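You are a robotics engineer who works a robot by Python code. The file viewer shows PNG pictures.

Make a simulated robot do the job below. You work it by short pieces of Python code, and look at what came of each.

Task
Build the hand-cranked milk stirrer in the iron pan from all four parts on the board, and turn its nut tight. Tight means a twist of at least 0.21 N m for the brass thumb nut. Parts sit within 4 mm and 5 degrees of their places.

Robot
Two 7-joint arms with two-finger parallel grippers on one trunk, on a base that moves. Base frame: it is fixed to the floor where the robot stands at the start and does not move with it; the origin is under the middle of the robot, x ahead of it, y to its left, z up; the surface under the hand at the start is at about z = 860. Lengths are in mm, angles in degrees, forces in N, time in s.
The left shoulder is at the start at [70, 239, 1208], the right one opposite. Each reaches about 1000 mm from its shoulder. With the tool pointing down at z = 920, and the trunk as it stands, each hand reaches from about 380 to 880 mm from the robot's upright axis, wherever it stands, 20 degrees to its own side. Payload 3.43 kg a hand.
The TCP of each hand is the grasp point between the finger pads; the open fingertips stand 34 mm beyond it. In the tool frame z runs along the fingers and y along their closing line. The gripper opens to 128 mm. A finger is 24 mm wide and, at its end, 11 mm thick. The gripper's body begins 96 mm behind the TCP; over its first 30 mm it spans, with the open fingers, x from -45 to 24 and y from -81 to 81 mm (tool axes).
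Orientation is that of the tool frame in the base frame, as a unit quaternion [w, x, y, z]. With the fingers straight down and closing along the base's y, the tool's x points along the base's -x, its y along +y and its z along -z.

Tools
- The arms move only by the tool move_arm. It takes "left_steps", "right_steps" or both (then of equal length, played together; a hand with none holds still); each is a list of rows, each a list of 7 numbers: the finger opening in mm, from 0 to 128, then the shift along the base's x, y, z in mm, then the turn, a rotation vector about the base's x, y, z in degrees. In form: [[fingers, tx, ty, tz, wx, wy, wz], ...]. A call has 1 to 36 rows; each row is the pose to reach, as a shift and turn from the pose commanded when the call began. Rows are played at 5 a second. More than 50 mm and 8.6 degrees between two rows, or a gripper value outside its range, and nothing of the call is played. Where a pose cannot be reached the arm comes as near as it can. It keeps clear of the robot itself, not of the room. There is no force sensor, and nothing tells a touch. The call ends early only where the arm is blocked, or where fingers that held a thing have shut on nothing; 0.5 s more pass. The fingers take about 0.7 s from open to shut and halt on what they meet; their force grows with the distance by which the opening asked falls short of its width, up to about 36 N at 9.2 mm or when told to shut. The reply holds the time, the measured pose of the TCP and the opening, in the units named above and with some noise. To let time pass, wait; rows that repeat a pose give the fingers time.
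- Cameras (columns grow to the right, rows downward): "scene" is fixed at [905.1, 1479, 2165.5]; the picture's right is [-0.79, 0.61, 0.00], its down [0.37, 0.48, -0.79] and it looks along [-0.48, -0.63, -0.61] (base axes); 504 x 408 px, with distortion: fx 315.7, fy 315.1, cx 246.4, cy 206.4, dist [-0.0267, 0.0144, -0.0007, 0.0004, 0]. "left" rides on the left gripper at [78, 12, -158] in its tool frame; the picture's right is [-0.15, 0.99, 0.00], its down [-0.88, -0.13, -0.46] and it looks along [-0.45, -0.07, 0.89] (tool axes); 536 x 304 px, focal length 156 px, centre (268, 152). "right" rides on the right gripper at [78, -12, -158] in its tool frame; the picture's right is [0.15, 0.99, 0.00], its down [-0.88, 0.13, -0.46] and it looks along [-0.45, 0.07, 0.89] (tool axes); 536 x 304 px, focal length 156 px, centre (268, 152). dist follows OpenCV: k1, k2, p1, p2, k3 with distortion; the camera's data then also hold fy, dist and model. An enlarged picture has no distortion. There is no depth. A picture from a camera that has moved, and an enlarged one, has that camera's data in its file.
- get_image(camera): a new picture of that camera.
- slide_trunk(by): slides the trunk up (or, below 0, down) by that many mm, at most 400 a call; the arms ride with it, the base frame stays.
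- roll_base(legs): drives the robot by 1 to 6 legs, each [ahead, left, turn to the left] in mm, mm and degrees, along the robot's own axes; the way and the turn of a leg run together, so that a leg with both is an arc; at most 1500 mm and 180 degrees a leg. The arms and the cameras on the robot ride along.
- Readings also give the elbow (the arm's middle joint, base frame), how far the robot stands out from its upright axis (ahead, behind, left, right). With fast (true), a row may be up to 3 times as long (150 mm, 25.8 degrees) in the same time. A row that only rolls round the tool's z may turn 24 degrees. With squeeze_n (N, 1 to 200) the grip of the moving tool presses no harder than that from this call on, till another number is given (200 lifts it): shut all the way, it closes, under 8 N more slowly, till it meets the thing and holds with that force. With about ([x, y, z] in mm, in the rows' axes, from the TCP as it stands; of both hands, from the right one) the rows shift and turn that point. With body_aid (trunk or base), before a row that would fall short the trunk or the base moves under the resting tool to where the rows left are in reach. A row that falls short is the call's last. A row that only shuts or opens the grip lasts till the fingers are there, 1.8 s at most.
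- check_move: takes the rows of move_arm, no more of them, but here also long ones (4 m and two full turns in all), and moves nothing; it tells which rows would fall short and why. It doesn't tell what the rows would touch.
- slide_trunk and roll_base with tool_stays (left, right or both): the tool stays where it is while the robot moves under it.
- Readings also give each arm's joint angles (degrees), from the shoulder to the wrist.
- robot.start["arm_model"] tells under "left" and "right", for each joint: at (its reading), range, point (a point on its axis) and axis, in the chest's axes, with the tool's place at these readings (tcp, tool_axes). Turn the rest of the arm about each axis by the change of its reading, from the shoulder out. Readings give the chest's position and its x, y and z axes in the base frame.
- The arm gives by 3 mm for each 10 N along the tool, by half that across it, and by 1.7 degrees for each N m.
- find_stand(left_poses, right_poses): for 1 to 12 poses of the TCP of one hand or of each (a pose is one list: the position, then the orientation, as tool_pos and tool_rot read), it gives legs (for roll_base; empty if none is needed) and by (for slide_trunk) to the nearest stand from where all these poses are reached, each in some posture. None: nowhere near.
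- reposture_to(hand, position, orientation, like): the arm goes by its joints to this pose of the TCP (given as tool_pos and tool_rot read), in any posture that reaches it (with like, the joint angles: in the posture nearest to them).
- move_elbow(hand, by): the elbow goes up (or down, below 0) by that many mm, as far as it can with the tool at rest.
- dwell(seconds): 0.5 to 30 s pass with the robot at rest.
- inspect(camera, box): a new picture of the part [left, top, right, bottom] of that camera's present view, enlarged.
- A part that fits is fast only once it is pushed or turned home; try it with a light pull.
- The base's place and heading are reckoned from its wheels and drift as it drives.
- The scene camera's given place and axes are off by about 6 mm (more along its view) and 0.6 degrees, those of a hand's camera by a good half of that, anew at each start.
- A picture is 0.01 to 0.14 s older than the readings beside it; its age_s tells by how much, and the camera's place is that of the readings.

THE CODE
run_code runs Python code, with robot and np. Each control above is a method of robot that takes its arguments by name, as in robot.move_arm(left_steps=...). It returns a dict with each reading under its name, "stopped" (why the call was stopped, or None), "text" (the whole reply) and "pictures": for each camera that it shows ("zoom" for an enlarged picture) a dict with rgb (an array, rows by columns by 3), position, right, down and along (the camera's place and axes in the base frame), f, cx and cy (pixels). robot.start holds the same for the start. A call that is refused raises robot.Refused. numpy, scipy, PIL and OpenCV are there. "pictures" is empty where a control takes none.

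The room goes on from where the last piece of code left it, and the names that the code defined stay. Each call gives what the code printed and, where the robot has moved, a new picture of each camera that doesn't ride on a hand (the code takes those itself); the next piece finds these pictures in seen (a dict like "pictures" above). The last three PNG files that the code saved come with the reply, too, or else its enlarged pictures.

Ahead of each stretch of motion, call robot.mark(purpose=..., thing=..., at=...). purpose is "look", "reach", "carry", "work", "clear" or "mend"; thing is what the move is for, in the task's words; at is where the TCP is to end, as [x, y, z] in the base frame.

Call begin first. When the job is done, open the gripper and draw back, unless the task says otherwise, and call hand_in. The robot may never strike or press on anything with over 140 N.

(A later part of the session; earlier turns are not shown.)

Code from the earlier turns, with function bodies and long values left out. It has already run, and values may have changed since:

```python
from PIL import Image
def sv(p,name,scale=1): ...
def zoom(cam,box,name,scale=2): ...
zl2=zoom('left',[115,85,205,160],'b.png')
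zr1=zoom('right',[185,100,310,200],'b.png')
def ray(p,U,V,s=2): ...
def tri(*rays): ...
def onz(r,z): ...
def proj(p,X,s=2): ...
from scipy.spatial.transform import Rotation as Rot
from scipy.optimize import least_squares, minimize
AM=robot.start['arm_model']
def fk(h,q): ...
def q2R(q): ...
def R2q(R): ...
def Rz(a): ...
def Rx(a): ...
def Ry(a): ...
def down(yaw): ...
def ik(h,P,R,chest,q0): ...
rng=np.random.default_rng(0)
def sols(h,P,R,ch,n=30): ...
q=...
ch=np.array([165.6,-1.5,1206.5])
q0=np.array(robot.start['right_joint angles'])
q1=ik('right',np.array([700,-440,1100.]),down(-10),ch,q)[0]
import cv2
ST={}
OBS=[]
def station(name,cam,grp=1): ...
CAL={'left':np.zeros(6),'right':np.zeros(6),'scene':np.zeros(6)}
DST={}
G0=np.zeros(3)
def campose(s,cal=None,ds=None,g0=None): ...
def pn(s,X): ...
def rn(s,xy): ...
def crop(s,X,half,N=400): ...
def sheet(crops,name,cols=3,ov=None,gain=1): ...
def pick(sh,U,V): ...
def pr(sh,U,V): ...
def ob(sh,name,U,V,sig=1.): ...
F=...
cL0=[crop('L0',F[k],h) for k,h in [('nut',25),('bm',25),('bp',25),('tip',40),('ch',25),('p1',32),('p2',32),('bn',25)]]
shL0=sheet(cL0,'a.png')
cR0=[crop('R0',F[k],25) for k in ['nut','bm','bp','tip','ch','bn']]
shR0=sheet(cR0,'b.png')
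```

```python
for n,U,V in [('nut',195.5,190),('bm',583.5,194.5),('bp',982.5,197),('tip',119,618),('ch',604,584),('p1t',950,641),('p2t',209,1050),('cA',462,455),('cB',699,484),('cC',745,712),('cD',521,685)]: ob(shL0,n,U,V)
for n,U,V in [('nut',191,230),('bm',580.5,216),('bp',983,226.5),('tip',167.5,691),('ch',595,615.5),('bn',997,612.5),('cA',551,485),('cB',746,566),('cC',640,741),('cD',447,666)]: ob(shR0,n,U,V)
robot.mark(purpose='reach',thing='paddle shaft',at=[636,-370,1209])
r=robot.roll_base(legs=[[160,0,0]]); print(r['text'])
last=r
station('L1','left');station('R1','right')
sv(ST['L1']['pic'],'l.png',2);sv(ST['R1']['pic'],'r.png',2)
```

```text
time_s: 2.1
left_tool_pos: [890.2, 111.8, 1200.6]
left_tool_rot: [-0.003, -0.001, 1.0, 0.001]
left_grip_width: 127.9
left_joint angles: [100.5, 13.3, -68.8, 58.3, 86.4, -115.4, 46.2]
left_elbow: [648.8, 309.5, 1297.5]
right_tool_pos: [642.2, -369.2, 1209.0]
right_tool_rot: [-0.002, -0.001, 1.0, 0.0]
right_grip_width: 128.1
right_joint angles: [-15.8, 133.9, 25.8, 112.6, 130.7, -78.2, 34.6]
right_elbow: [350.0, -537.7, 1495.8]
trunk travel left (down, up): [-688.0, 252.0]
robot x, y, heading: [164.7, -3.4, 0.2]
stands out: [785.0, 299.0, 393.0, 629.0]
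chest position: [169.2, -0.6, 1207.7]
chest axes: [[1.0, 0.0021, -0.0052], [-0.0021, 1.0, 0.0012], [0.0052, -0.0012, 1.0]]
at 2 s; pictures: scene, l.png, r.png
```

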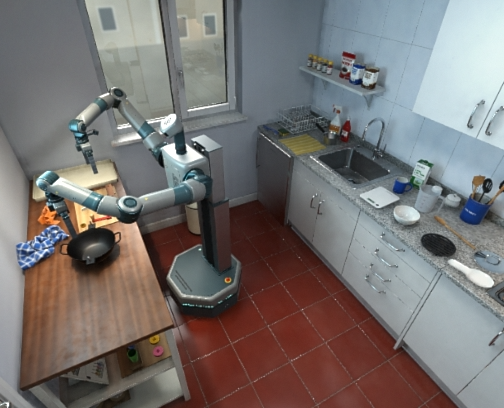

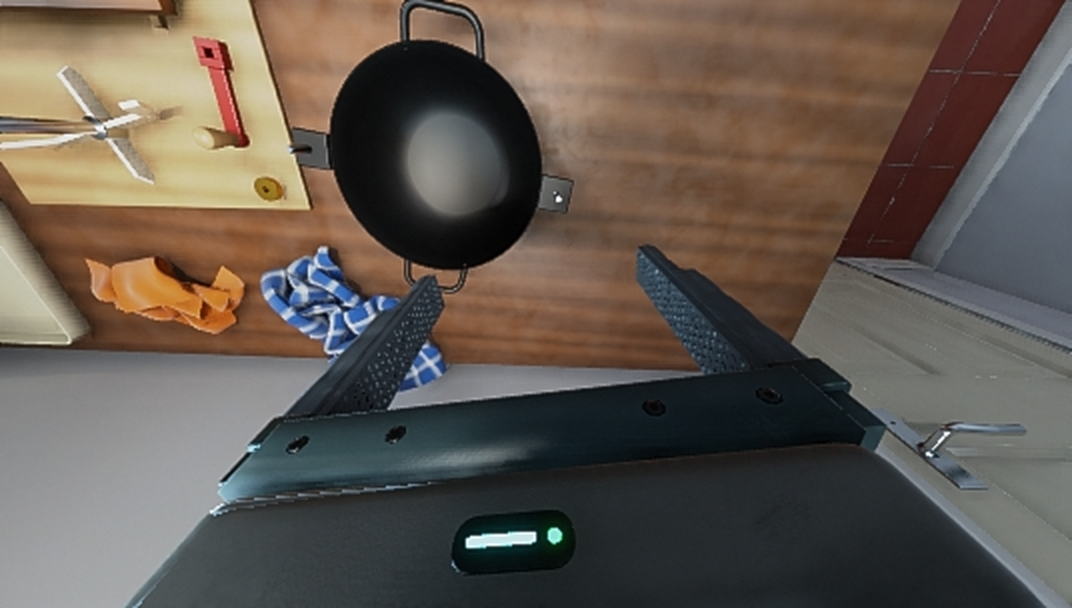

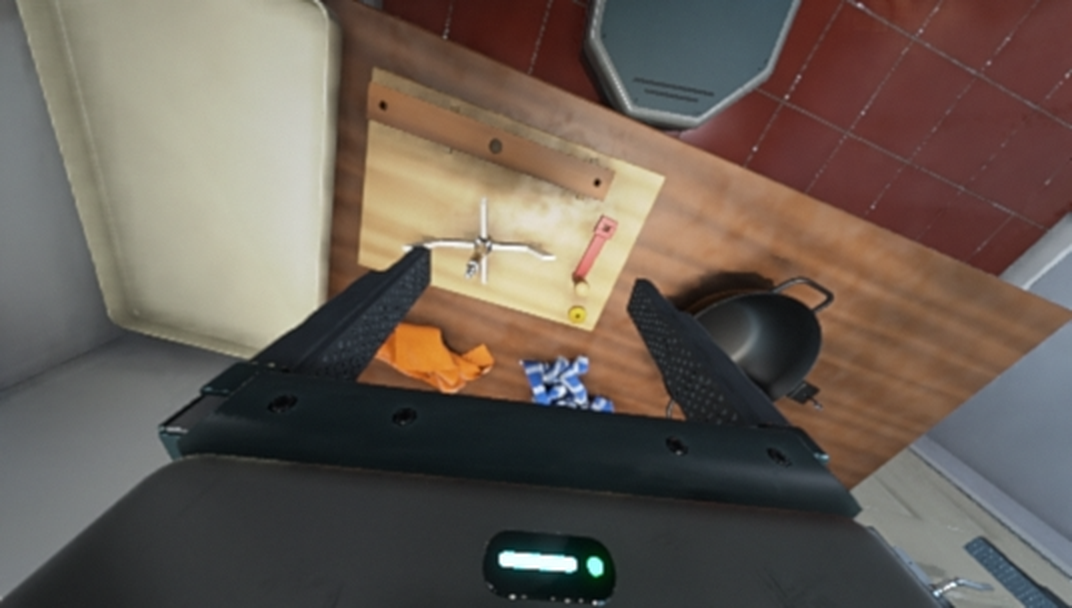

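```python
cL1=[crop('L1',F[k],h) for k,h in [('nut',25),('ch',30),('p1',32),('p2',32)]]
def toolpose(r,h): return np.array(r[h+'_tool_pos']),q2R(r[h+'_tool_rot'])
P,R=toolpose(last,'left')
cL1+=[crop('L1',P+R@np.array([0,y,30]),25) for y in (-66,66)]
shL1=sheet(cL1,'a.png',gain=1.3)
cR1=[crop('R1',F[k],h) for k,h in [('nut',25),('bm',25),('bp',25),('tip',20),('ch',25),('bn',25),('p2',40)]]
P,R=toolpose(last,'right')
cR1+=[crop('R1',P+R@np.array([0,y,30]),25) for y in (-66,66)]
shR1=sheet(cR1,'b.png',gain=1.3)
for s in('L1','R1'):
    print(ST[s]['pos'],ST[s]['R'][:,2])
    for z in ST[s]['zooms']: print(z['position'],z['along'],z['right'],z['age_s'])
```

```text
[ 813.6  121.2 1358.9] [ 0.44691113 -0.06409326 -0.89227938]
[ 813.6  121.2 1358.9] [ 0.4469 -0.0641 -0.8923] [0.1441 0.9896 0.0011] 0.027
[ 813.6  121.2 1358.9] [ 0.4469 -0.0641 -0.8923] [0.1441 0.9896 0.0011] 0.027
[ 813.6  121.2 1358.9] [ 0.4469 -0.0641 -0.8923] [0.1441 0.9896 0.0011] 0.027
[ 813.6  121.2 1358.9] [ 0.4469 -0.0641 -0.8923] [0.1441 0.9896 0.0011] 0.027
[ 813.6  121.2 1358.9] [ 0.4469 -0.0641 -0.8923] [0.1441 0.9896 0.0011] 0.027
[ 813.6  121.2 1358.9] [ 0.4469 -0.0641 -0.8923] [0.1441 0.9896 0.0011] 0.027
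[ 566.6 -382.4 1367.6] [ 0.44649389  0.0702823  -0.8920222 ]
[ 566.6 -382.4 1367.6] [ 0.4465  0.0703 -0.892 ] [-0.1494  0.9887  0.0031] 0.033
[ 566.6 -382.4 1367.6] [ 0.4465  0.0703 -0.892 ] [-0.1494  0.9887  0.0031] 0.033
[ 566.6 -382.4 1367.6] [ 0.4465  0.0703 -0.892 ] [-0.1494  0.9887  0.0031] 0.033
[ 566.6 -382.4 1367.6] [ 0.4465  0.0703 -0.892 ] [-0.1494  0.9887  0.0031] 0.033
[ 566.6 -382.4 1367.6] [ 0.4465  0.0703 -0.892 ] [-0.1494  0.9887  0.0031] 0.033
[ 566.6 -382.4 1367.6] [ 0.4465  0.0703 -0.892 ] [-0.1494  0.9887  0.0031] 0.033
[ 566.6 -382.4 1367.6] [ 0.4465  0.0703 -0.892 ] [-0.1494  0.9887  0.0031] 0.033
[ 566.6 -382.4 1367.6] [ 0.4465  0.0703 -0.892 ] [-0.1494  0.9887  0.0031] 0.033
[ 566.6 -382.4 1367.6] [ 0.4465  0.0703 -0.892 ] [-0.1494  0.9887  0.0031] 0.033
at 2 s; pictures: a.png, b.png
```

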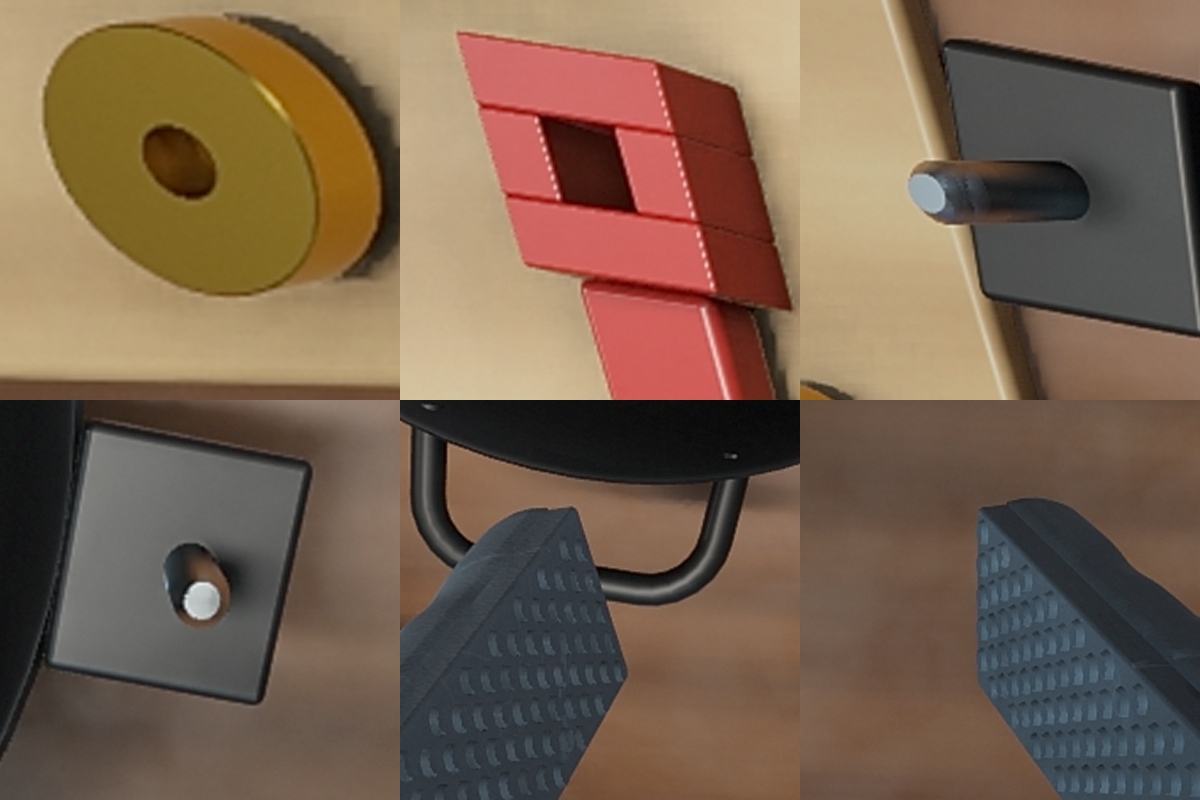

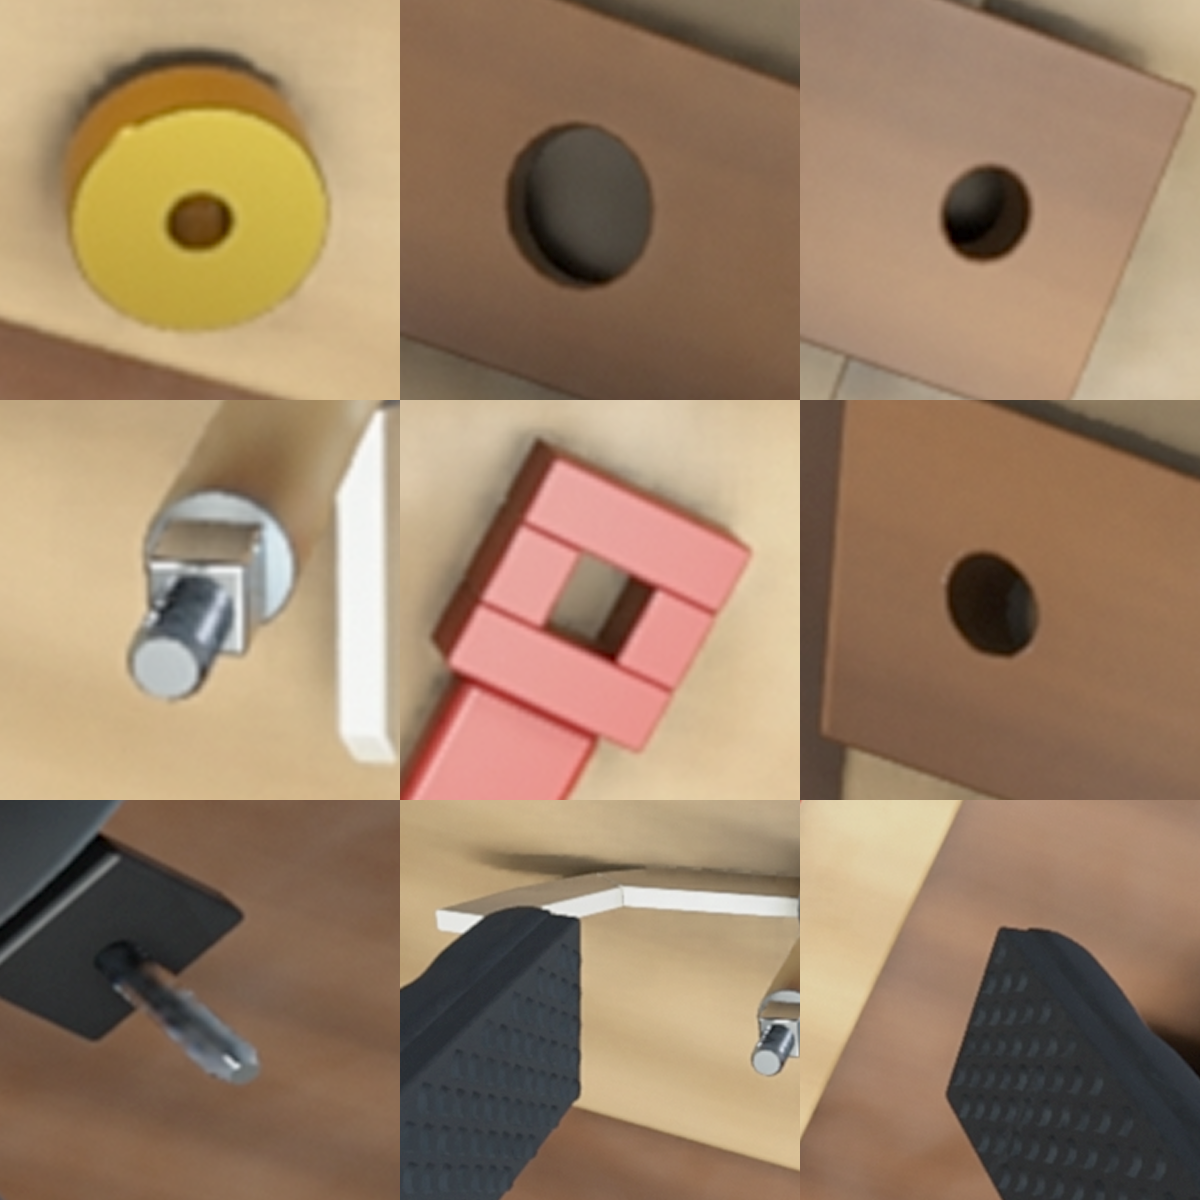

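```python
for n,U,V in [('nut',179.5,161),('ch',587.5,164),('cA',457,32),('cB',660,62),('cC',716,296),('cD',527,265),('p1t',927,193),('p2t',202,600)]: ob(shL1,n,U,V)
for n,U,V in [('nut',199.5,221),('bm',580,206),('bp',986,213),('tip',164.5,669),('ch',600.5,605.5),('bn',992.5,604.5),('cA',558,458),('cB',752,549),('cC',640,752),('cD',449,661),('p2t',241,1072)]: ob(shR1,n,U,V)
# fingertip pad corners (tool frame): sx, sy, opening
FO=[]
def fob(sh,sx,sy,w,U,V):
    s,xy=pick(sh,U,V); FO.append((ST[s]['cam'],sx,sy,w,xy))
fob(shL1,1,-1,128,574,507);fob(shL1,-1,-1,128,627,676);fob(shL1,1,1,128,980,507);fob(shL1,-1,1,128,979,682)
fob(shR1,1,-1,128,579,917);fob(shR1,-1,-1,128,580,1097);fob(shR1,1,1,128,1002,927);fob(shR1,-1,1,128,946,1095)
def mount(h):
    o=np.array([78,12 if h=='left' else -12,-158.])
    S=ST['L0' if h=='left' else 'R0']; return o,S
for s,h,rr in(('L0','left',robot.start),('R0','right',robot.start),('L1','left',last),('R1','right',last)):
    P,R=toolpose(rr,h); print(s,((ST[s]['pos']-P)@R).round(1),ST[s]['pos']); print((R.T@ST[s]['R']).T.round(4))
print({k:v for k,v in robot.start['pictures']['right'].items() if k!='rgb'})
c=robot.check_move(right_steps=[[128,0,0,0,0,0,0]]); print(c)
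for n in sorted(set(o[1] for o in OBS)):
    print(n,tri(*[rn(o[0],o[2]) for o in OBS if o[1]==n]))
```

```text
L0 [  75.    12.3 -158.5] [ 648.7  121.2 1360.4]
[[-1.498e-01  9.887e-01  6.000e-04]
 [-8.784e-01 -1.329e-01 -4.591e-01]
 [-4.538e-01 -6.930e-02  8.884e-01]]
R0 [  77.6  -11.  -158. ] [ 399.2 -381.9 1367.6]
[[ 1.469e-01  9.892e-01 -8.000e-04]
 [-8.803e-01  1.304e-01 -4.561e-01]
 [-4.510e-01  6.770e-02  8.899e-01]]
L1 [  77.5    9.9 -157.8] [ 813.6  121.2 1358.9]
[[-0.146   0.9893  0.    ]
 [-0.8799 -0.1299 -0.457 ]
 [-0.4521 -0.0668  0.8895]]
R1 [  76.3  -13.  -158.3] [ 566.6 -382.4 1367.6]
[[ 0.1474  0.9891 -0.0025]
 [-0.8807  0.1301 -0.4555]
 [-0.4502  0.0694  0.8902]]
{'position': array([ 399.2, -381.9, 1367.6]), 'right': array([-0.1449,  0.9894,  0.0031]), 'down': array([0.8815, 0.1277, 0.4546]), 'along': array([ 0.4494,  0.0685, -0.8907]), 'f': 156.1, 'cx': 268.0, 'cy': 152.0, 'age_s': 0.035}
{'stopped': None, 'text': 'every row is in reach', 'every row is in reach': '', 'pictures': {}}
bm (array([ 574.7, -433.9,  896.8]), [1.8, 1.3, 0.5])
bn (array([ 550.4, -579.3,  899. ]), [0.2, 0.2])
bp (array([ 599.3, -288.4,  898. ]), [2.0, 1.6, 0.4])
cA (array([ 643.7, -264.8,  886.1]), [1.4, 2.3, 3.0, 1.8])
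cB (array([ 651.2, -238.1,  885.7]), [1.5, 2.8, 3.3, 1.7])
cC (array([ 677.9, -245.8,  886.2]), [1.7, 2.6, 2.8, 1.6])
cD (array([ 670.4, -272.2,  886. ]), [1.6, 2.8, 3.1, 1.6])
ch (array([ 660.6, -255.3,  886.3]), [1.6, 2.7, 3.0, 1.6])
nut (array([ 816.4, -268.2,  889.2]), [2.0, 3.1, 3.8, 2.4])
p1t (array([ 779.6, -135.1,  993.4]), [0.1, 0.1])
p2t (array([873.4, 138.5, 990.1]), [0.9, 3.0, 3.6])
tip (array([ 715.4, -441. , 1018.4]), [2.7, 1.6, 1.1])
at 2 s; pictures: scene
```

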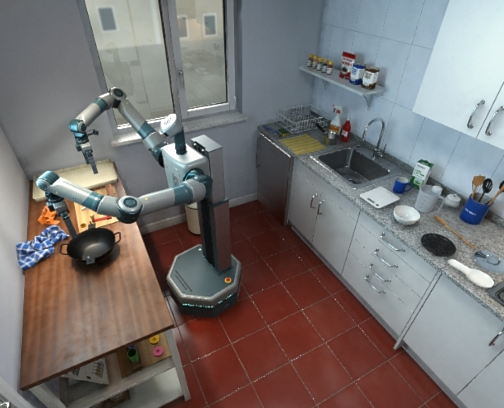

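```python
def nomM(h,az=8.48,tl=27.19):
    sg=1 if h=='left' else -1; a=np.radians(az)*sg; t=np.radians(tl)
    al=np.array([-np.sin(t)*np.cos(a),-np.sin(t)*np.sin(a),np.cos(t)]); rt=np.array([-np.sin(a),np.cos(a),0])
    return np.array([78,12*sg,-158.]),np.c_[rt,np.cross(al,rt),al]
MT={h:nomM(h) for h in('left','right')}
def tool_of(s):
    S=ST[s]; o,M=MT[S['cam']]; R=S['R']@M.T; return S['pos']-R@o,R
def camtool(h,cal=None):
    o,M=MT[h]; c=(cal or CAL)[h]; return o+M@c[:3],M@Rot.from_rotvec(np.radians(c[3:])).as_matrix()
PT={}
SAMEZ=[('p1t','p2t'),('bm','bp'),('bm','bn'),('cA','cB'),('cA','cC'),('cA','cD'),('cA','ch')]
EXTRA=[]
def BA(verbose=True):
    global G0,FP
    names=[n for n in sorted(set(o[1] for o in OBS)) if len([o for o in OBS if o[1]==n])>1]
    sts=sorted(set(o[0] for o in OBS))
    for n in names:
        if n not in PT: PT[n]=tri(*[rn(o[0],o[2]) for o in OBS if o[1]==n])[0]
    x0=np.r_[CAL['left'],CAL['right'],CAL['scene'],G0,FP,np.concatenate([DST.get(s,np.zeros(6)) for s in sts]),np.concatenate([PT[n] for n in names])]
    def un(x):
        cal=dict(left=x[:6],right=x[6:12],scene=x[12:18]); g=x[18:21]; fp=x[21:24]
        ds={s:x[24+6*i:30+6*i] for i,s in enumerate(sts)}; k=24+6*len(sts)
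        return cal,g,fp,ds,{n:x[k+3*i:k+3*i+3] for i,n in enumerate(names)}
    ob_=[o for o in OBS if o[1] in names]
    def f(x):
        cal,g,fp,ds,pt=un(x); cp={s:campose(s,cal,ds,g) for s in sts}; r=[]
        for s,n,xy,sg in ob_:
            o,R=cp[s]; d=(pt[n]-o)@R; r+=list((d[:2]/d[2]-xy)/(sg*(0.0005 if ST[s]['cam']!='scene' else 0.0002)))
        for h,sx,sy,w,xy in FO:
            o,R=camtool(h,cal); d=(np.array([sx*fp[0],sy*(w/2+fp[1]),fp[2]])-o)@R; r+=list((d[:2]/d[2]-xy)/0.0015)
        for h in('left','right'): r+=list(cal[h][:3]/2.5)+list(cal[h][3:]/.3)
        r+=list(cal['scene'][:3]/6)+list(cal['scene'][3:]/.6)
        r+=list(g/np.array([2,2,.15]))+list((fp-np.array([11,0,34]))/np.array([2,.5,.7]))
        for s in sts: r+=list(ds[s][:3]/.2)+list(ds[s][3:]/.03)
        for a,b in SAMEZ:
            if a in pt and b in pt: r.append((pt[a][2]-pt[b][2])/.15)
        r.append((np.linalg.norm(pt['p1t']-pt['p2t'])-np.linalg.norm(pt['bp']-pt['bn']))/.2)
        r+=list((pt['bm']-(pt['bp']+pt['bn'])/2)/.15)
        for e in EXTRA: r+=list(e(pt))
        return np.array(r)
    s=least_squares(f,x0,loss='soft_l1',f_scale=2.)
    cal,G0,FP,ds,pt=un(s.x); CAL.update(cal);DST.update(ds);PT.update(pt)
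    sd=un(np.sqrt(np.diag(np.linalg.inv(s.jac.T@s.jac))))
    if verbose:
        print('cost',round(2*s.cost,1),'dof',len(s.fun)-len(x0))
        for h in('left','right'): print(h,CAL[h].round(2),sd[0][h].round(2))
        print('G0',G0.round(2),'FP',FP.round(2))
        for n in names: print(n,PT[n].round(1),sd[4][n].round(1))
        for i,o in enumerate(ob_):
            e=s.fun[2*i:2*i+2]
            if np.abs(e).max()>2.5: print('  big',o[0],o[1],e.round(1))
        print('fing',s.fun[2*len(ob_):2*len(ob_)+2*len(FO)].round(1))
FP=np.array([11,0,34.])
np.set_printoptions(suppress=True,linewidth=160)
BA()
```

```text
cost 53.5 dof 71
left [-0.6  -0.39  2.55 -0.04 -0.03 -0.11] [0.35 0.57 1.82 0.12 0.08 0.06]
right [ 1.35 -2.1   5.3  -0.04  0.24 -0.28] [0.38 0.52 1.83 0.1  0.09 0.07]
G0 [-1.   -3.09  0.2 ] FP [11.78  0.98 33.46]
bm [ 575.3 -431.3  898.4] [0.9 0.6 1.7]
bn [ 551.9 -575.   898.4] [1.  0.8 1.7]
bp [ 598.8 -287.6  898.5] [0.9 0.5 1.7]
cA [ 643.8 -264.2  885.5] [0.9 0.5 1.7]
cB [ 651.1 -237.5  885.3] [0.9 0.5 1.7]
cC [ 677.7 -245.1  885.5] [0.9 0.5 1.7]
cD [ 670.4 -271.3  885.5] [0.9 0.5 1.7]
ch [ 660.5 -254.7  885.6] [0.9 0.5 1.7]
nut [ 815.5 -266.2  889. ] [0.9 0.5 1.7]
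p1t [ 781.1 -138.8  988. ] [0.8 0.5 1.8]
p2t [871.8 138.1 988. ] [0.8 0.4 1.8]
tip [ 714.5 -437.5 1018.1] [0.8 0.4 1.7]
fing [-0.1 -0.1  0.  -0.2 -0.1 -0.2  0.3  0.2  0.6  0.2 -0.  -0.7 -0.5  0.  -0.2  0.7]
at 2 s; pictures: none, as the robot has not moved
```

```python
def zon(r,xy):
    o,d=r; t=((np.array(xy[:2])-o[:2])@d[:2])/(d[:2]@d[:2]); X=o+t*d; return round(X[2],1),round(float(np.linalg.norm(X[:2]-xy[:2])),1)
T=PT['tip']
print('sq top corner(-x,+y)',tri(pr(shR1,243,564),pr(shR0,232,576),pr(shL0,224,562)))
print('sq top corner(-x,-y)',tri(pr(shR1,151,562),pr(shR0,157,573),pr(shL0,186,572)))
print('sq top corner(+x,+y)',tri(pr(shR1,246,652),pr(shR0,233,632),pr(shL0,264,606)))
print('shoulder',tri(pr(shR1,221,559),pr(shR0,215,534),pr(shL0,302,565)))
print('sq bottom(-x,+y)',tri(pr(shR1,263,523),pr(shR0,250,510),pr(shL0,298,543)))
a,b,c=[onz(pr(shR1,*u),1003) for u in((151,562),(243,564),(246,652))]
print(np.linalg.norm(b-a),np.degrees(np.arctan2(*(b-a)[1::-1])),np.linalg.norm(c-b),np.degrees(np.arctan2(*(c-b)[1::-1])))
print('shaft dia',np.linalg.norm(onz(pr(shR1,145,555),990)-onz(pr(shR1,297,563),990)))
print('hole dia',np.linalg.norm(onz(pr(shR1,506,204),898)-onz(pr(shR1,654,208),898)),np.linalg.norm(onz(pr(shR1,940,217),898)-onz(pr(shR1,1032,209),898)))
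print('crank hole',[onz(pr(shR1,*u),885.5) for u in((582,551),(657,586),(618,661),(543,626))])
print('nut',np.linalg.norm(onz(pr(shR1,72,230),889)-onz(pr(shR1,328,212),889)),np.linalg.norm(onz(pr(shR1,165,224),889)-onz(pr(shR1,234,219),889)))
print('peg base',zon(pr(shL1,1060,192),PT['p1t']),zon(pr(shL0,1047,565),PT['p1t']),zon(pr(shL0,190,950),PT['p2t']))
print('plate',tri(pr(shL1,310,466),pr(shL0,310,864),pr(shR1,242,917)))
c1=crop('R1',[714,-437,890],125,800); shb=sheet([c1],'a.png',cols=1)
c2=crop('L1',[826,0,900],190,900); shp=sheet([c2],'b.png',cols=1,gain=2)
```

```text
sq top corner(-x,+y) (array([ 709.5, -433.1, 1002.1]), [0.2, 0.0, 0.2])
sq top corner(-x,-y) (array([ 710.4, -442.2, 1002.2]), [0.1, 0.1, 0.0])
sq top corner(+x,+y) (array([ 718.9, -432.4, 1001.9]), [0.3, 0.3, 0.5])
shoulder (array([ 714.4, -437.4,  989.2]), [0.2, 0.2, 0.4])
sq bottom(-x,+y) (array([ 709.7, -433.3,  989.8]), [0.2, 0.4, 0.7])
8.980534505250771 97.67896380736902 9.343446901438528 5.527540151655994
shaft dia 15.48289378636956
hole dia 18.159295140505865 11.205802068571424
crank hole [array([ 654.3, -258.5,  885.5]), array([ 657.1, -248.2,  885.5]), array([ 666.8, -250.6,  885.5]), array([ 664. , -260.9,  885.5])]
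nut 31.458703088334698 8.537564055396553
peg base (np.float64(956.6), 0.2) (np.float64(957.4), 0.1) (np.float64(955.7), 0.4)
plate (array([858.7, 159.3, 955.5]), [0.2, 0.1, 0.2])
at 2 s; pictures: a.png, b.png
```

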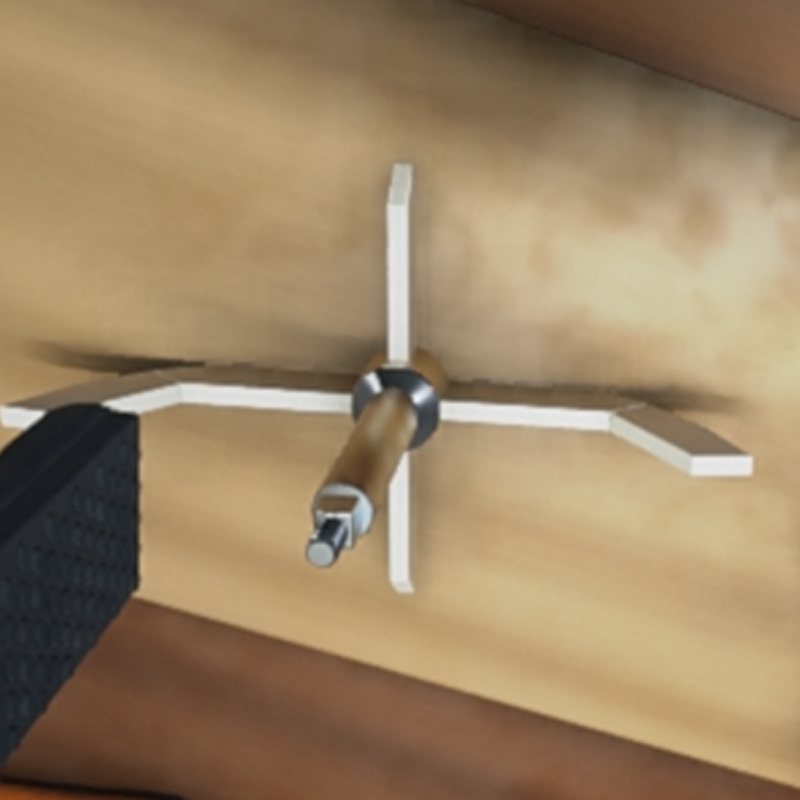

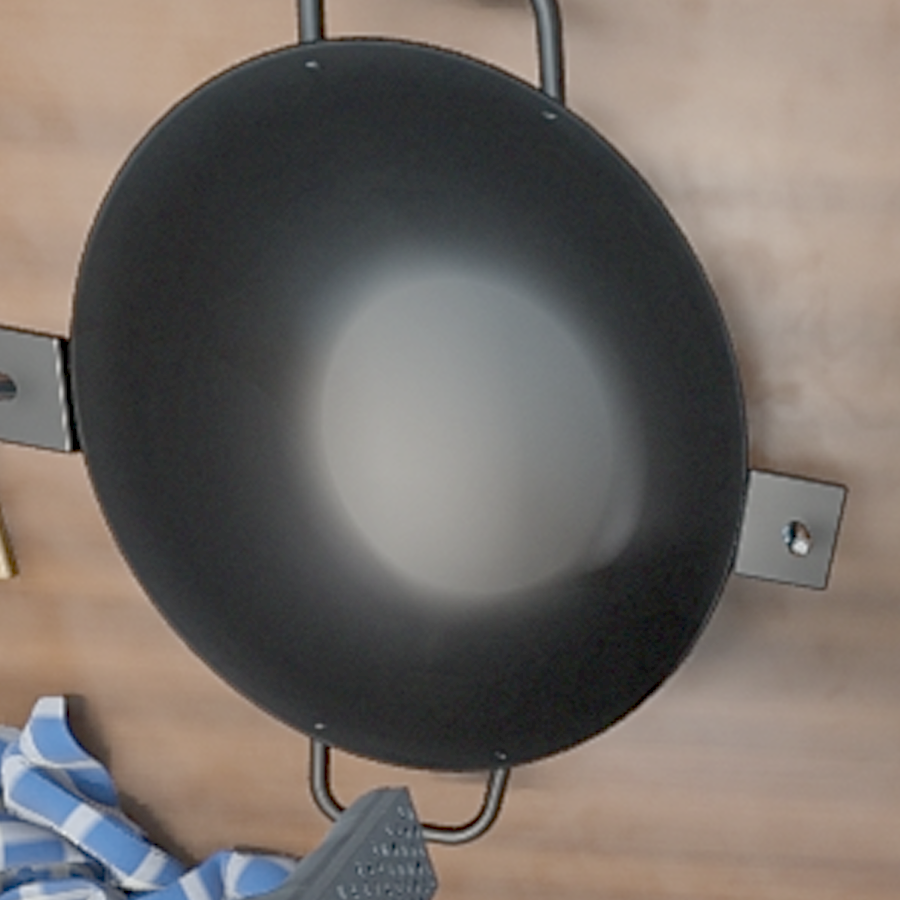

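```python
def ang(v): return round(float(np.degrees(np.arctan2(v[1],v[0]))),2)
a,b=onz(pr(shb,2,416),915),onz(pr(shb,752,465),915); print(a,b,ang(b-a))
a,b=onz(pr(shb,398,205),892),onz(pr(shb,400,580),892); print(a,b,ang(b-a))
def rz_(s,z,U,V): return rn(s,np.array([(U/2-z['cx'])/z['f'],(V/2-z['cy'])/z['f']]))
print('board corner',tri(rz_('L0',zl2,681,544),rz_('R0',zr1,777,599),rz_('R1',ST['R1']['pic'],594,331),rz_('L1',ST['L1']['pic'],311,209)))
print('crank bottom',zon(pr(shL1,737,88),PT['cB']),zon(pr(shL1,792,310),PT['cC']),zon(pr(shL0,770,472),PT['cB']))
print('arm top',tri(pr(shL1,585,284),pr(shR1,467,683)),tri(pr(shL1,704,308),pr(shR1,592,738),pr(shR0,590,722)))
C=(PT['p1t']+PT['p2t'])/2; print(C,ang(PT['p2t']-PT['p1t']),ang(PT['bp']-PT['bn']))
fl=[(315,420),(440,272),(612,450),(480,598),(345,520),(345,320),(570,330),(590,545)]
def circfit(P):
    P=np.array(P)[:,:2]; s=np.linalg.lstsq(np.c_[2*P,np.ones(len(P))],(P**2).sum(1),rcond=None)[0]; rr=np.sqrt(s[2]+s[:2]@s[:2]); return s[:2].round(2),round(rr,2),np.std(np.linalg.norm(P-s[:2],axis=1)).round(2)
for zz in(860,865,870): print(zz,circfit([onz(pr(shp,*u),zz) for u in fl]))
rim=[(73,350),(370,38),(748,450),(470,771),(620,150),(150,130),(200,655),(680,660)]
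for zz in(945,950,955): print(zz,circfit([onz(pr(shp,*u),zz) for u in rim]))
def circ(c,r,n=48):
    t=np.linspace(0,2*np.pi,n); return np.array(c)+r*np.c_[np.cos(t),np.sin(t),0*t]
N_=PT['nut']
sheet([cL0[0],cL1[0],cR1[0]],'a.png',ov=[circ(N_,16),circ(N_-[0,0,12],16)])
c=crop('S',[780,-290,885],110,700); sheet([c],'b.png',cols=1)
```

```text
[ 729.3 -550.3  915. ] [ 709.9 -327.4  915. ] 94.97
[ 654.8 -442.1  892. ] [ 773.9 -431.9  892. ] 4.89
board corner (array([ 850.2, -227.6,  872.5]), [0.8, 1.4, 1.6, 0.7])
crank bottom (np.float64(872.3), 0.2) (np.float64(872.2), 0.3) (np.float64(872.6), 0.3)
arm top (array([ 672.9, -267.4,  881.6]), [0.4, 0.4]) (array([ 677.8, -250.7,  882. ]), [0.2, 0.4, 0.2])
[826.4510769   -0.36238001 987.95414226] 71.88 80.75
860 (array([826.5 ,  -3.01]), np.float64(68.49), np.float64(0.72))
865 (array([826.37,  -1.75]), np.float64(67.82), np.float64(0.73))
870 (array([826.26,  -0.51]), np.float64(67.11), np.float64(0.73))
945 (array([825.98,  -1.41]), np.float64(126.3), np.float64(0.41))
950 (array([825.84,   0.14]), np.float64(124.74), np.float64(0.41))
955 (array([825.75,   1.64]), np.float64(123.23), np.float64(0.41))
at 2 s; pictures: a.png, b.png
```

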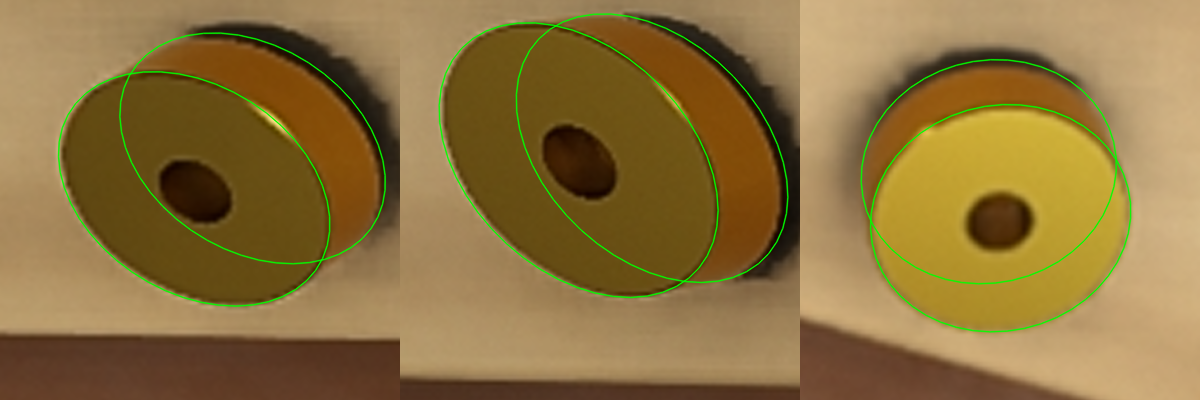

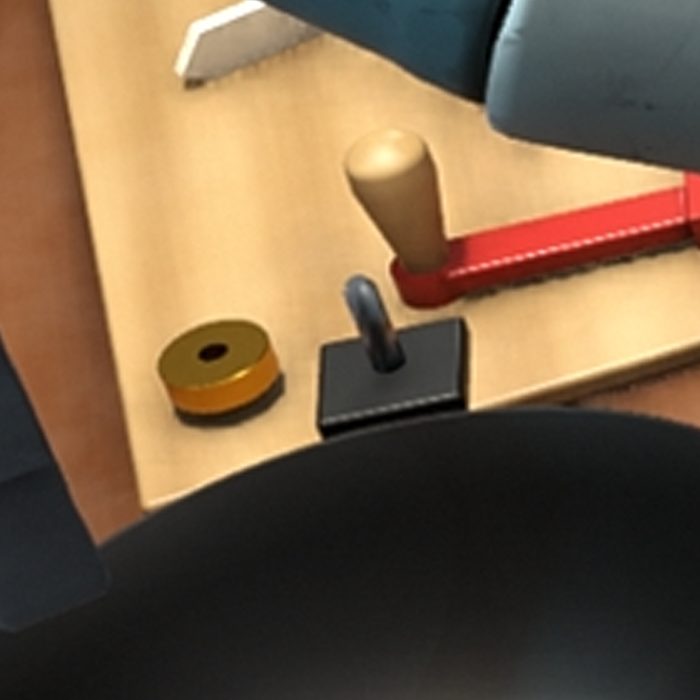

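```python
ch=np.array([169.2,-0.6,1207.7])
T=PT['tip']
q1=ik('right',np.array([T[0],T[1],1130]),down(4.9),ch,np.array([115,63,-112,100,100,-90,35.]));print(q1)
robot.mark(purpose='reach',thing='paddle shaft',at=[714.5,-437.5,985])
last=robot.reposture_to(hand='right',position=[float(T[0]),float(T[1]),1130],orientation=R2q(down(4.9)),like=[float(a) for a in q1[0]])
print(last['text'])
CMD={'right':(np.array([T[0],T[1],1130.]),down(4.9),128.)}
def now(h):
    station('_',h); return tool_of('_')
def show(h):
    P,R=now(h); y=ang(-R[:,0]); print(h,P.round(2),'yaw',y,'z axis',R[:,2].round(4))
    if h in CMD: print('  minus cmd',(P-CMD[h][0]).round(2),np.degrees(Rot.from_matrix(R@CMD[h][1].T).as_rotvec()).round(2))
show('right');show('left')
station('R2','right')
cR2=[crop('R2',PT[k]-[0,0,dz],h) for k,h,dz in [('nut',25,0),('bm',20,0),('bp',20,0),('tip',20,12),('ch',25,0),('bn',20,0),('p1t',30,10),('p2t',30,10)]]
shR2=sheet(cR2,'b.png',gain=1.3); sv(ST['R2']['pic'],'r.png',2)
```

```text
(array([ 121.,   63., -109.,  101.,  105.,  -97.,   31.]), 0.0, array([ 427., -608., 1315.]))
time_s: 9.8
left_tool_pos: [888.2, 110.4, 1200.0]
left_tool_rot: [-0.002, -0.001, 1.0, 0.001]
left_grip_width: 127.9
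left_joint angles: [100.5, 13.3, -68.6, 58.5, 86.3, -115.5, 46.2]
left_elbow: [649.7, 309.3, 1296.5]
right_tool_pos: [714.1, -437.3, 1130.5]
right_tool_rot: [0.0, -0.043, 0.999, 0.001]
right_grip_width: 128.1
right_joint angles: [119.2, 64.2, -104.2, 101.7, 104.6, -99.3, 32.4]
right_elbow: [427.0, -607.3, 1303.6]
trunk travel left (down, up): [-688.0, 252.0]
robot x, y, heading: [164.5, -3.4, 0.2]
stands out: [783.0, 299.0, 393.0, 691.0]
chest position: [169.5, -1.7, 1206.8]
chest axes: [[1.0, 0.002, -0.0044], [-0.002, 1.0, 0.0014], [0.0044, -0.0014, 1.0]]
right [ 716.56 -437.13 1129.38] yaw 4.77 z axis [-0.0005  0.0008 -1.    ]
  minus cmd [ 2.06  0.32 -0.62] [ 0.04  0.03 -0.13]
left [ 889.06  110.02 1200.4 ] yaw 0.14 z axis [-0.0036  0.0014 -1.    ]
at 10 s; pictures: scene, b.png, r.png
```

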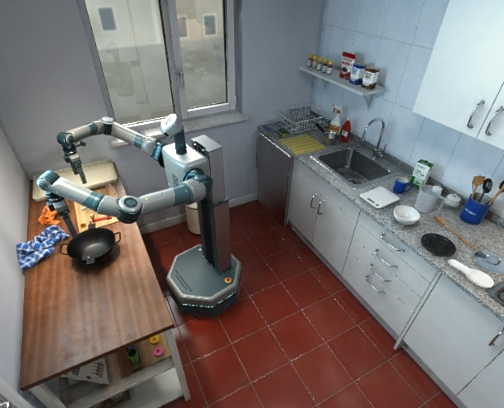

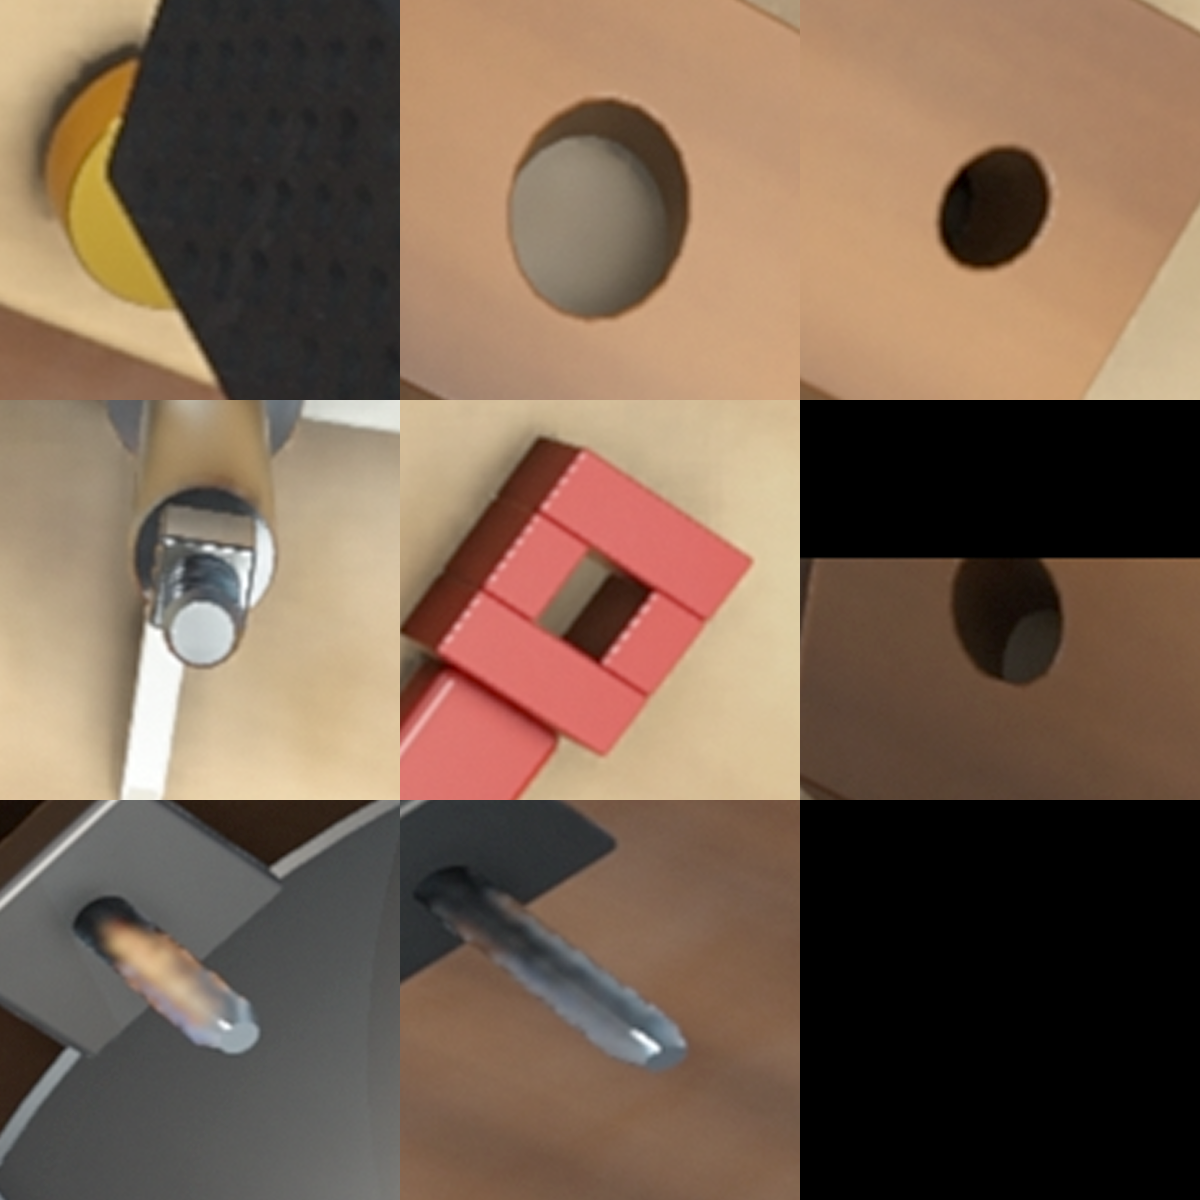

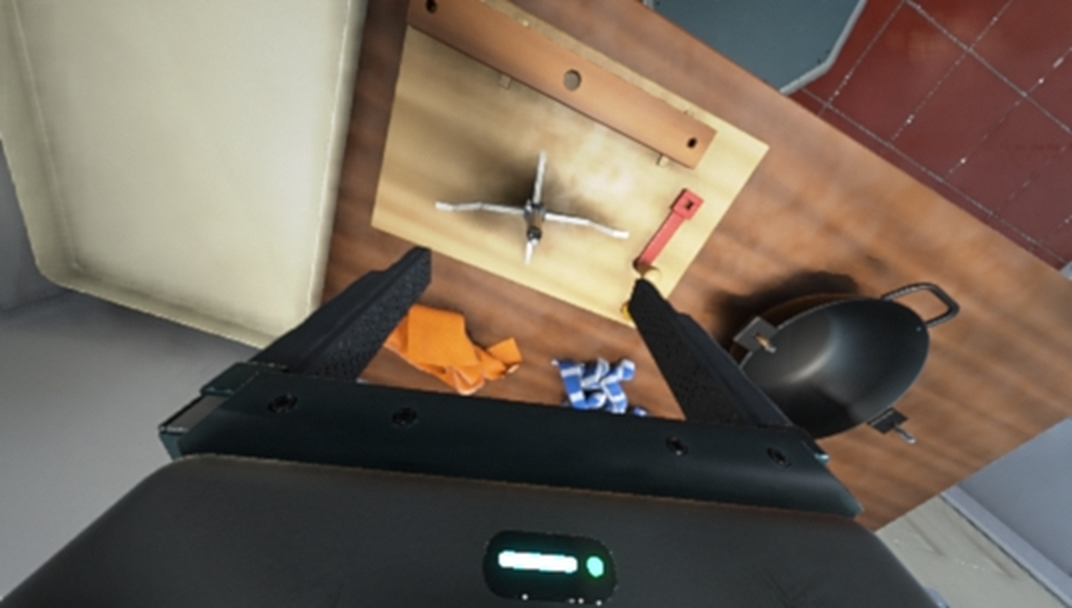

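```python
for n,U,V in [('bm',598,209),('bp',994,207),('tip',202,632),('ch',597,605.5),('cA',586,448),('cB',753,561),('cC',605,755),('cD',439,652),('p1t',238,1036),('p2t',666,1053)]: ob(shR2,n,U,V)
BA(); print({k:v.round(2) for k,v in DST.items()})
for s in('L0','L1','R0','R1','R2'): P,R=tool_of(s); print(s,P.round(1),R[:,2].round(4),ang(-R[:,0]))
station('L2','left')
cL2=[crop('L2',F[k],h) for k,h in [('nut',25),('ch',30),('p1',32),('p2',32)]]
shL2=sheet(cL2,'a.png',gain=1.3)
for a,b in zip(cL1,cL2):
    sft=cv2.phaseCorrelate(cv2.cvtColor(a['im'],7).astype('f4'),cv2.cvtColor(b['im'],7).astype('f4'))[0]
    print(np.round(sft,1),'true image shift (mrad)',((b['x0']+b['k']*(200+np.array(sft))-a['x0']-a['k']*200)*1000).round(2),'predicted',((b['x0']+200*b['k']-a['x0']-200*a['k'])*1000).round(2))
```

```text
cost 73.0 dof 91
left [-0.58 -0.42  2.06 -0.04 -0.03 -0.07] [0.34 0.54 1.83 0.11 0.08 0.05]
right [ 1.2  -1.53  4.52  0.1   0.27 -0.22] [0.28 0.46 1.84 0.08 0.06 0.05]
G0 [-1.1  -2.97  0.2 ] FP [11.81  1.21 33.53]
bm [ 574.6 -431.2  898.4] [0.8 0.4 1.7]
bn [ 551.1 -575.2  898.4] [0.9 0.5 1.7]
bp [ 598.2 -287.3  898.5] [0.8 0.3 1.7]
cA [ 643.2 -264.   885.6] [0.8 0.3 1.6]
cB [ 650.6 -237.4  885.3] [0.8 0.3 1.6]
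cC [ 677.1 -244.8  885.6] [0.8 0.3 1.6]
cD [ 669.9 -271.1  885.6] [0.8 0.3 1.6]
ch [ 660.  -254.4  885.7] [0.8 0.3 1.6]
nut [ 815.  -266.1  888.9] [0.8 0.4 1.7]
p1t [ 780.7 -139.   987.7] [0.7 0.3 1.6]
p2t [871.6 138.3 987.8] [0.8 0.4 1.7]
tip [ 713.8 -437.4 1018.2] [0.7 0.3 1.7]
  big R1 tip [ 0.8 -2.6]
fing [-0.4  0.2 -0.2  0.  -0.  -0.2  0.4  0.1  0.8  0.3  0.2 -0.6 -0.7 -0.3 -0.3  0.5]
{'L0': array([-0.03, -0.2 , -0.02,  0.04, -0.02,  0.02]), 'L1': array([ 0.06,  0.17,  0.07, -0.04,  0.02, -0.02]), 'R0': array([-0.04,  0.2 , -0.  , -0.04, -0.01, -0.01]), 'R1': array([ 0.11, -0.12,  0.22,  0.01, -0.  ,  0.  ]), 'R2': array([-0.08, -0.05, -0.31,  0.03,  0.01,  0.  ])}
L0 [ 726.7  109.3 1202.4] [ 0.0003  0.0011 -1.    ] -0.02
L1 [ 890.7  109.8 1200.4] [-0.0059  0.0019 -1.    ] 0.2
R0 [ 476.7 -369.7 1209.4] [-0.0031  0.0026 -1.    ] -0.15
R1 [ 643.6 -369.9 1209.2] [-0.006   0.0022 -1.    ] 0.11
R2 [ 716.6 -437.1 1129.4] [-0.0005  0.0008 -1.    ] 4.77
[11.   2.5] true image shift (mrad) [2.8 1.3] predicted [-0.28  0.59]
[-0.1  0.3] true image shift (mrad) [-2.27 -1.08] predicted [-2.22 -1.2 ]
[9. 5.] true image shift (mrad) [3.55 3.46] predicted [-0.67  1.1 ]
[-6.4  0.6] true image shift (mrad) [0.13 1.93] predicted [2.93 1.67]
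at 10 s; pictures: a.png
```

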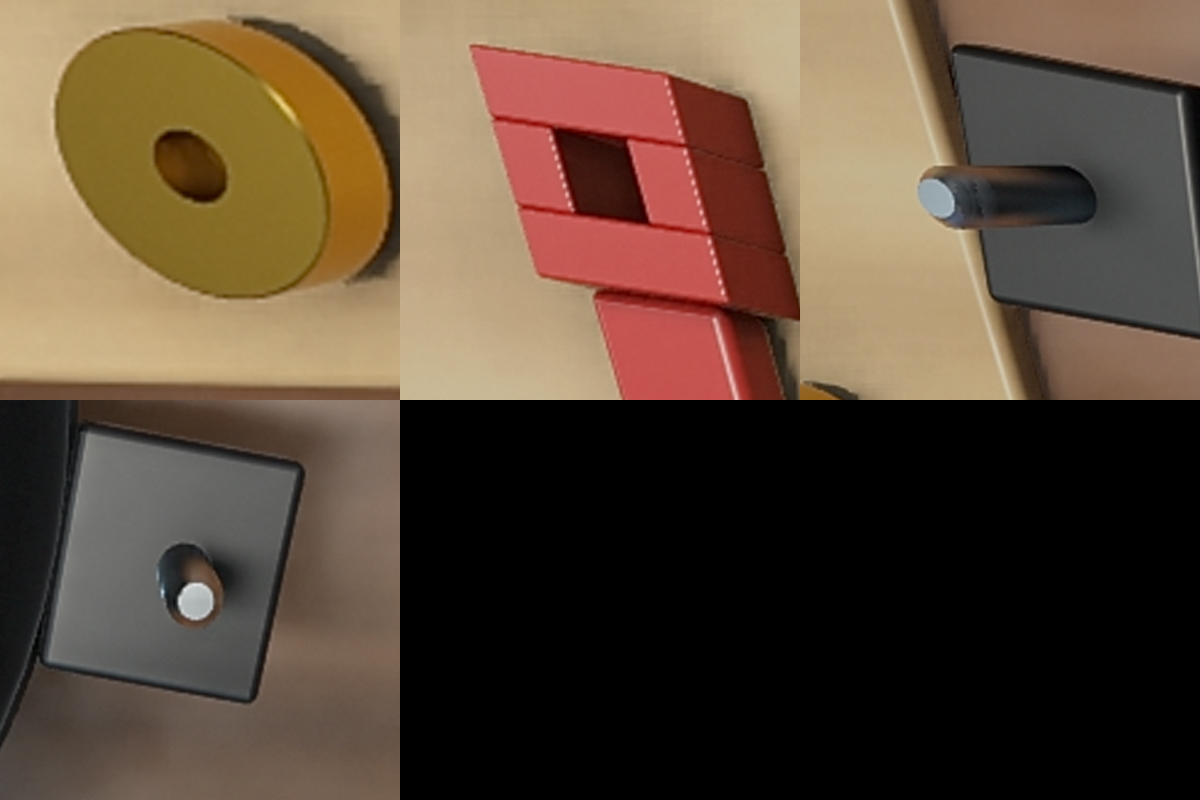

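```python
for n,U,V in [('nut',190.5,165.5),('ch',600,175),('cA',470,45),('cB',673,74),('cC',728,305),('cD',540,275),('p1t',936,198),('p2t',196,600.5)]: ob(shL2,n,U,V)
for n in('nut','ch','p1t','p2t'):
    a=[o[2] for o in OBS if o[:2]==('L1',n)][0]; b=[o[2] for o in OBS if o[:2]==('L2',n)][0]
    def p_(s):
        o,R=campose(s,ds={}); d=(PT[n]-o)@R; return d[:2]/d[2]
    print(n,((b-a)*1000).round(2),((p_('L2')-p_('L1'))*1000).round(2))
BA()
```

```text
nut [2.78 1.82] [1.25 3.14]
ch [2.73 3.1 ] [0.44 4.16]
p1t [3.38 3.42] [1.13 4.8 ]
p2t [0.31 1.89] [-0.05  3.36]
cost 89.5 dof 107
left [-0.61 -0.29  2.15 -0.01 -0.02 -0.12] [0.34 0.52 1.83 0.11 0.08 0.04]
right [ 1.13 -1.41  4.66  0.14  0.29 -0.25] [0.28 0.46 1.84 0.08 0.06 0.05]
G0 [-1.26 -3.03  0.2 ] FP [11.8   1.18 33.53]
bm [ 574.4 -431.2  898.4] [0.8 0.4 1.7]
bn [ 551.  -575.2  898.4] [0.9 0.5 1.7]
bp [ 597.9 -287.3  898.5] [0.8 0.3 1.7]
cA [ 642.9 -264.   885.5] [0.8 0.3 1.6]
cB [ 650.2 -237.3  885.2] [0.8 0.3 1.6]
cC [ 676.8 -244.9  885.5] [0.8 0.3 1.6]
cD [ 669.6 -271.1  885.5] [0.8 0.3 1.6]
ch [ 659.7 -254.4  885.6] [0.8 0.3 1.6]
nut [ 814.6 -266.1  888.7] [0.8 0.4 1.7]
p1t [ 780.5 -138.9  987.5] [0.7 0.3 1.6]
p2t [871.2 138.3 987.5] [0.8 0.4 1.6]
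tip [ 713.7 -437.4 1018.1] [0.7 0.3 1.7]
  big R1 tip [ 0.8 -2.6]
fing [-0.4  0.  -0.2 -0.1 -0.  -0.1  0.3  0.2  0.8  0.2  0.2 -0.7 -0.7 -0.1 -0.3  0.6]
at 10 s; pictures: none, as the robot has not moved
```

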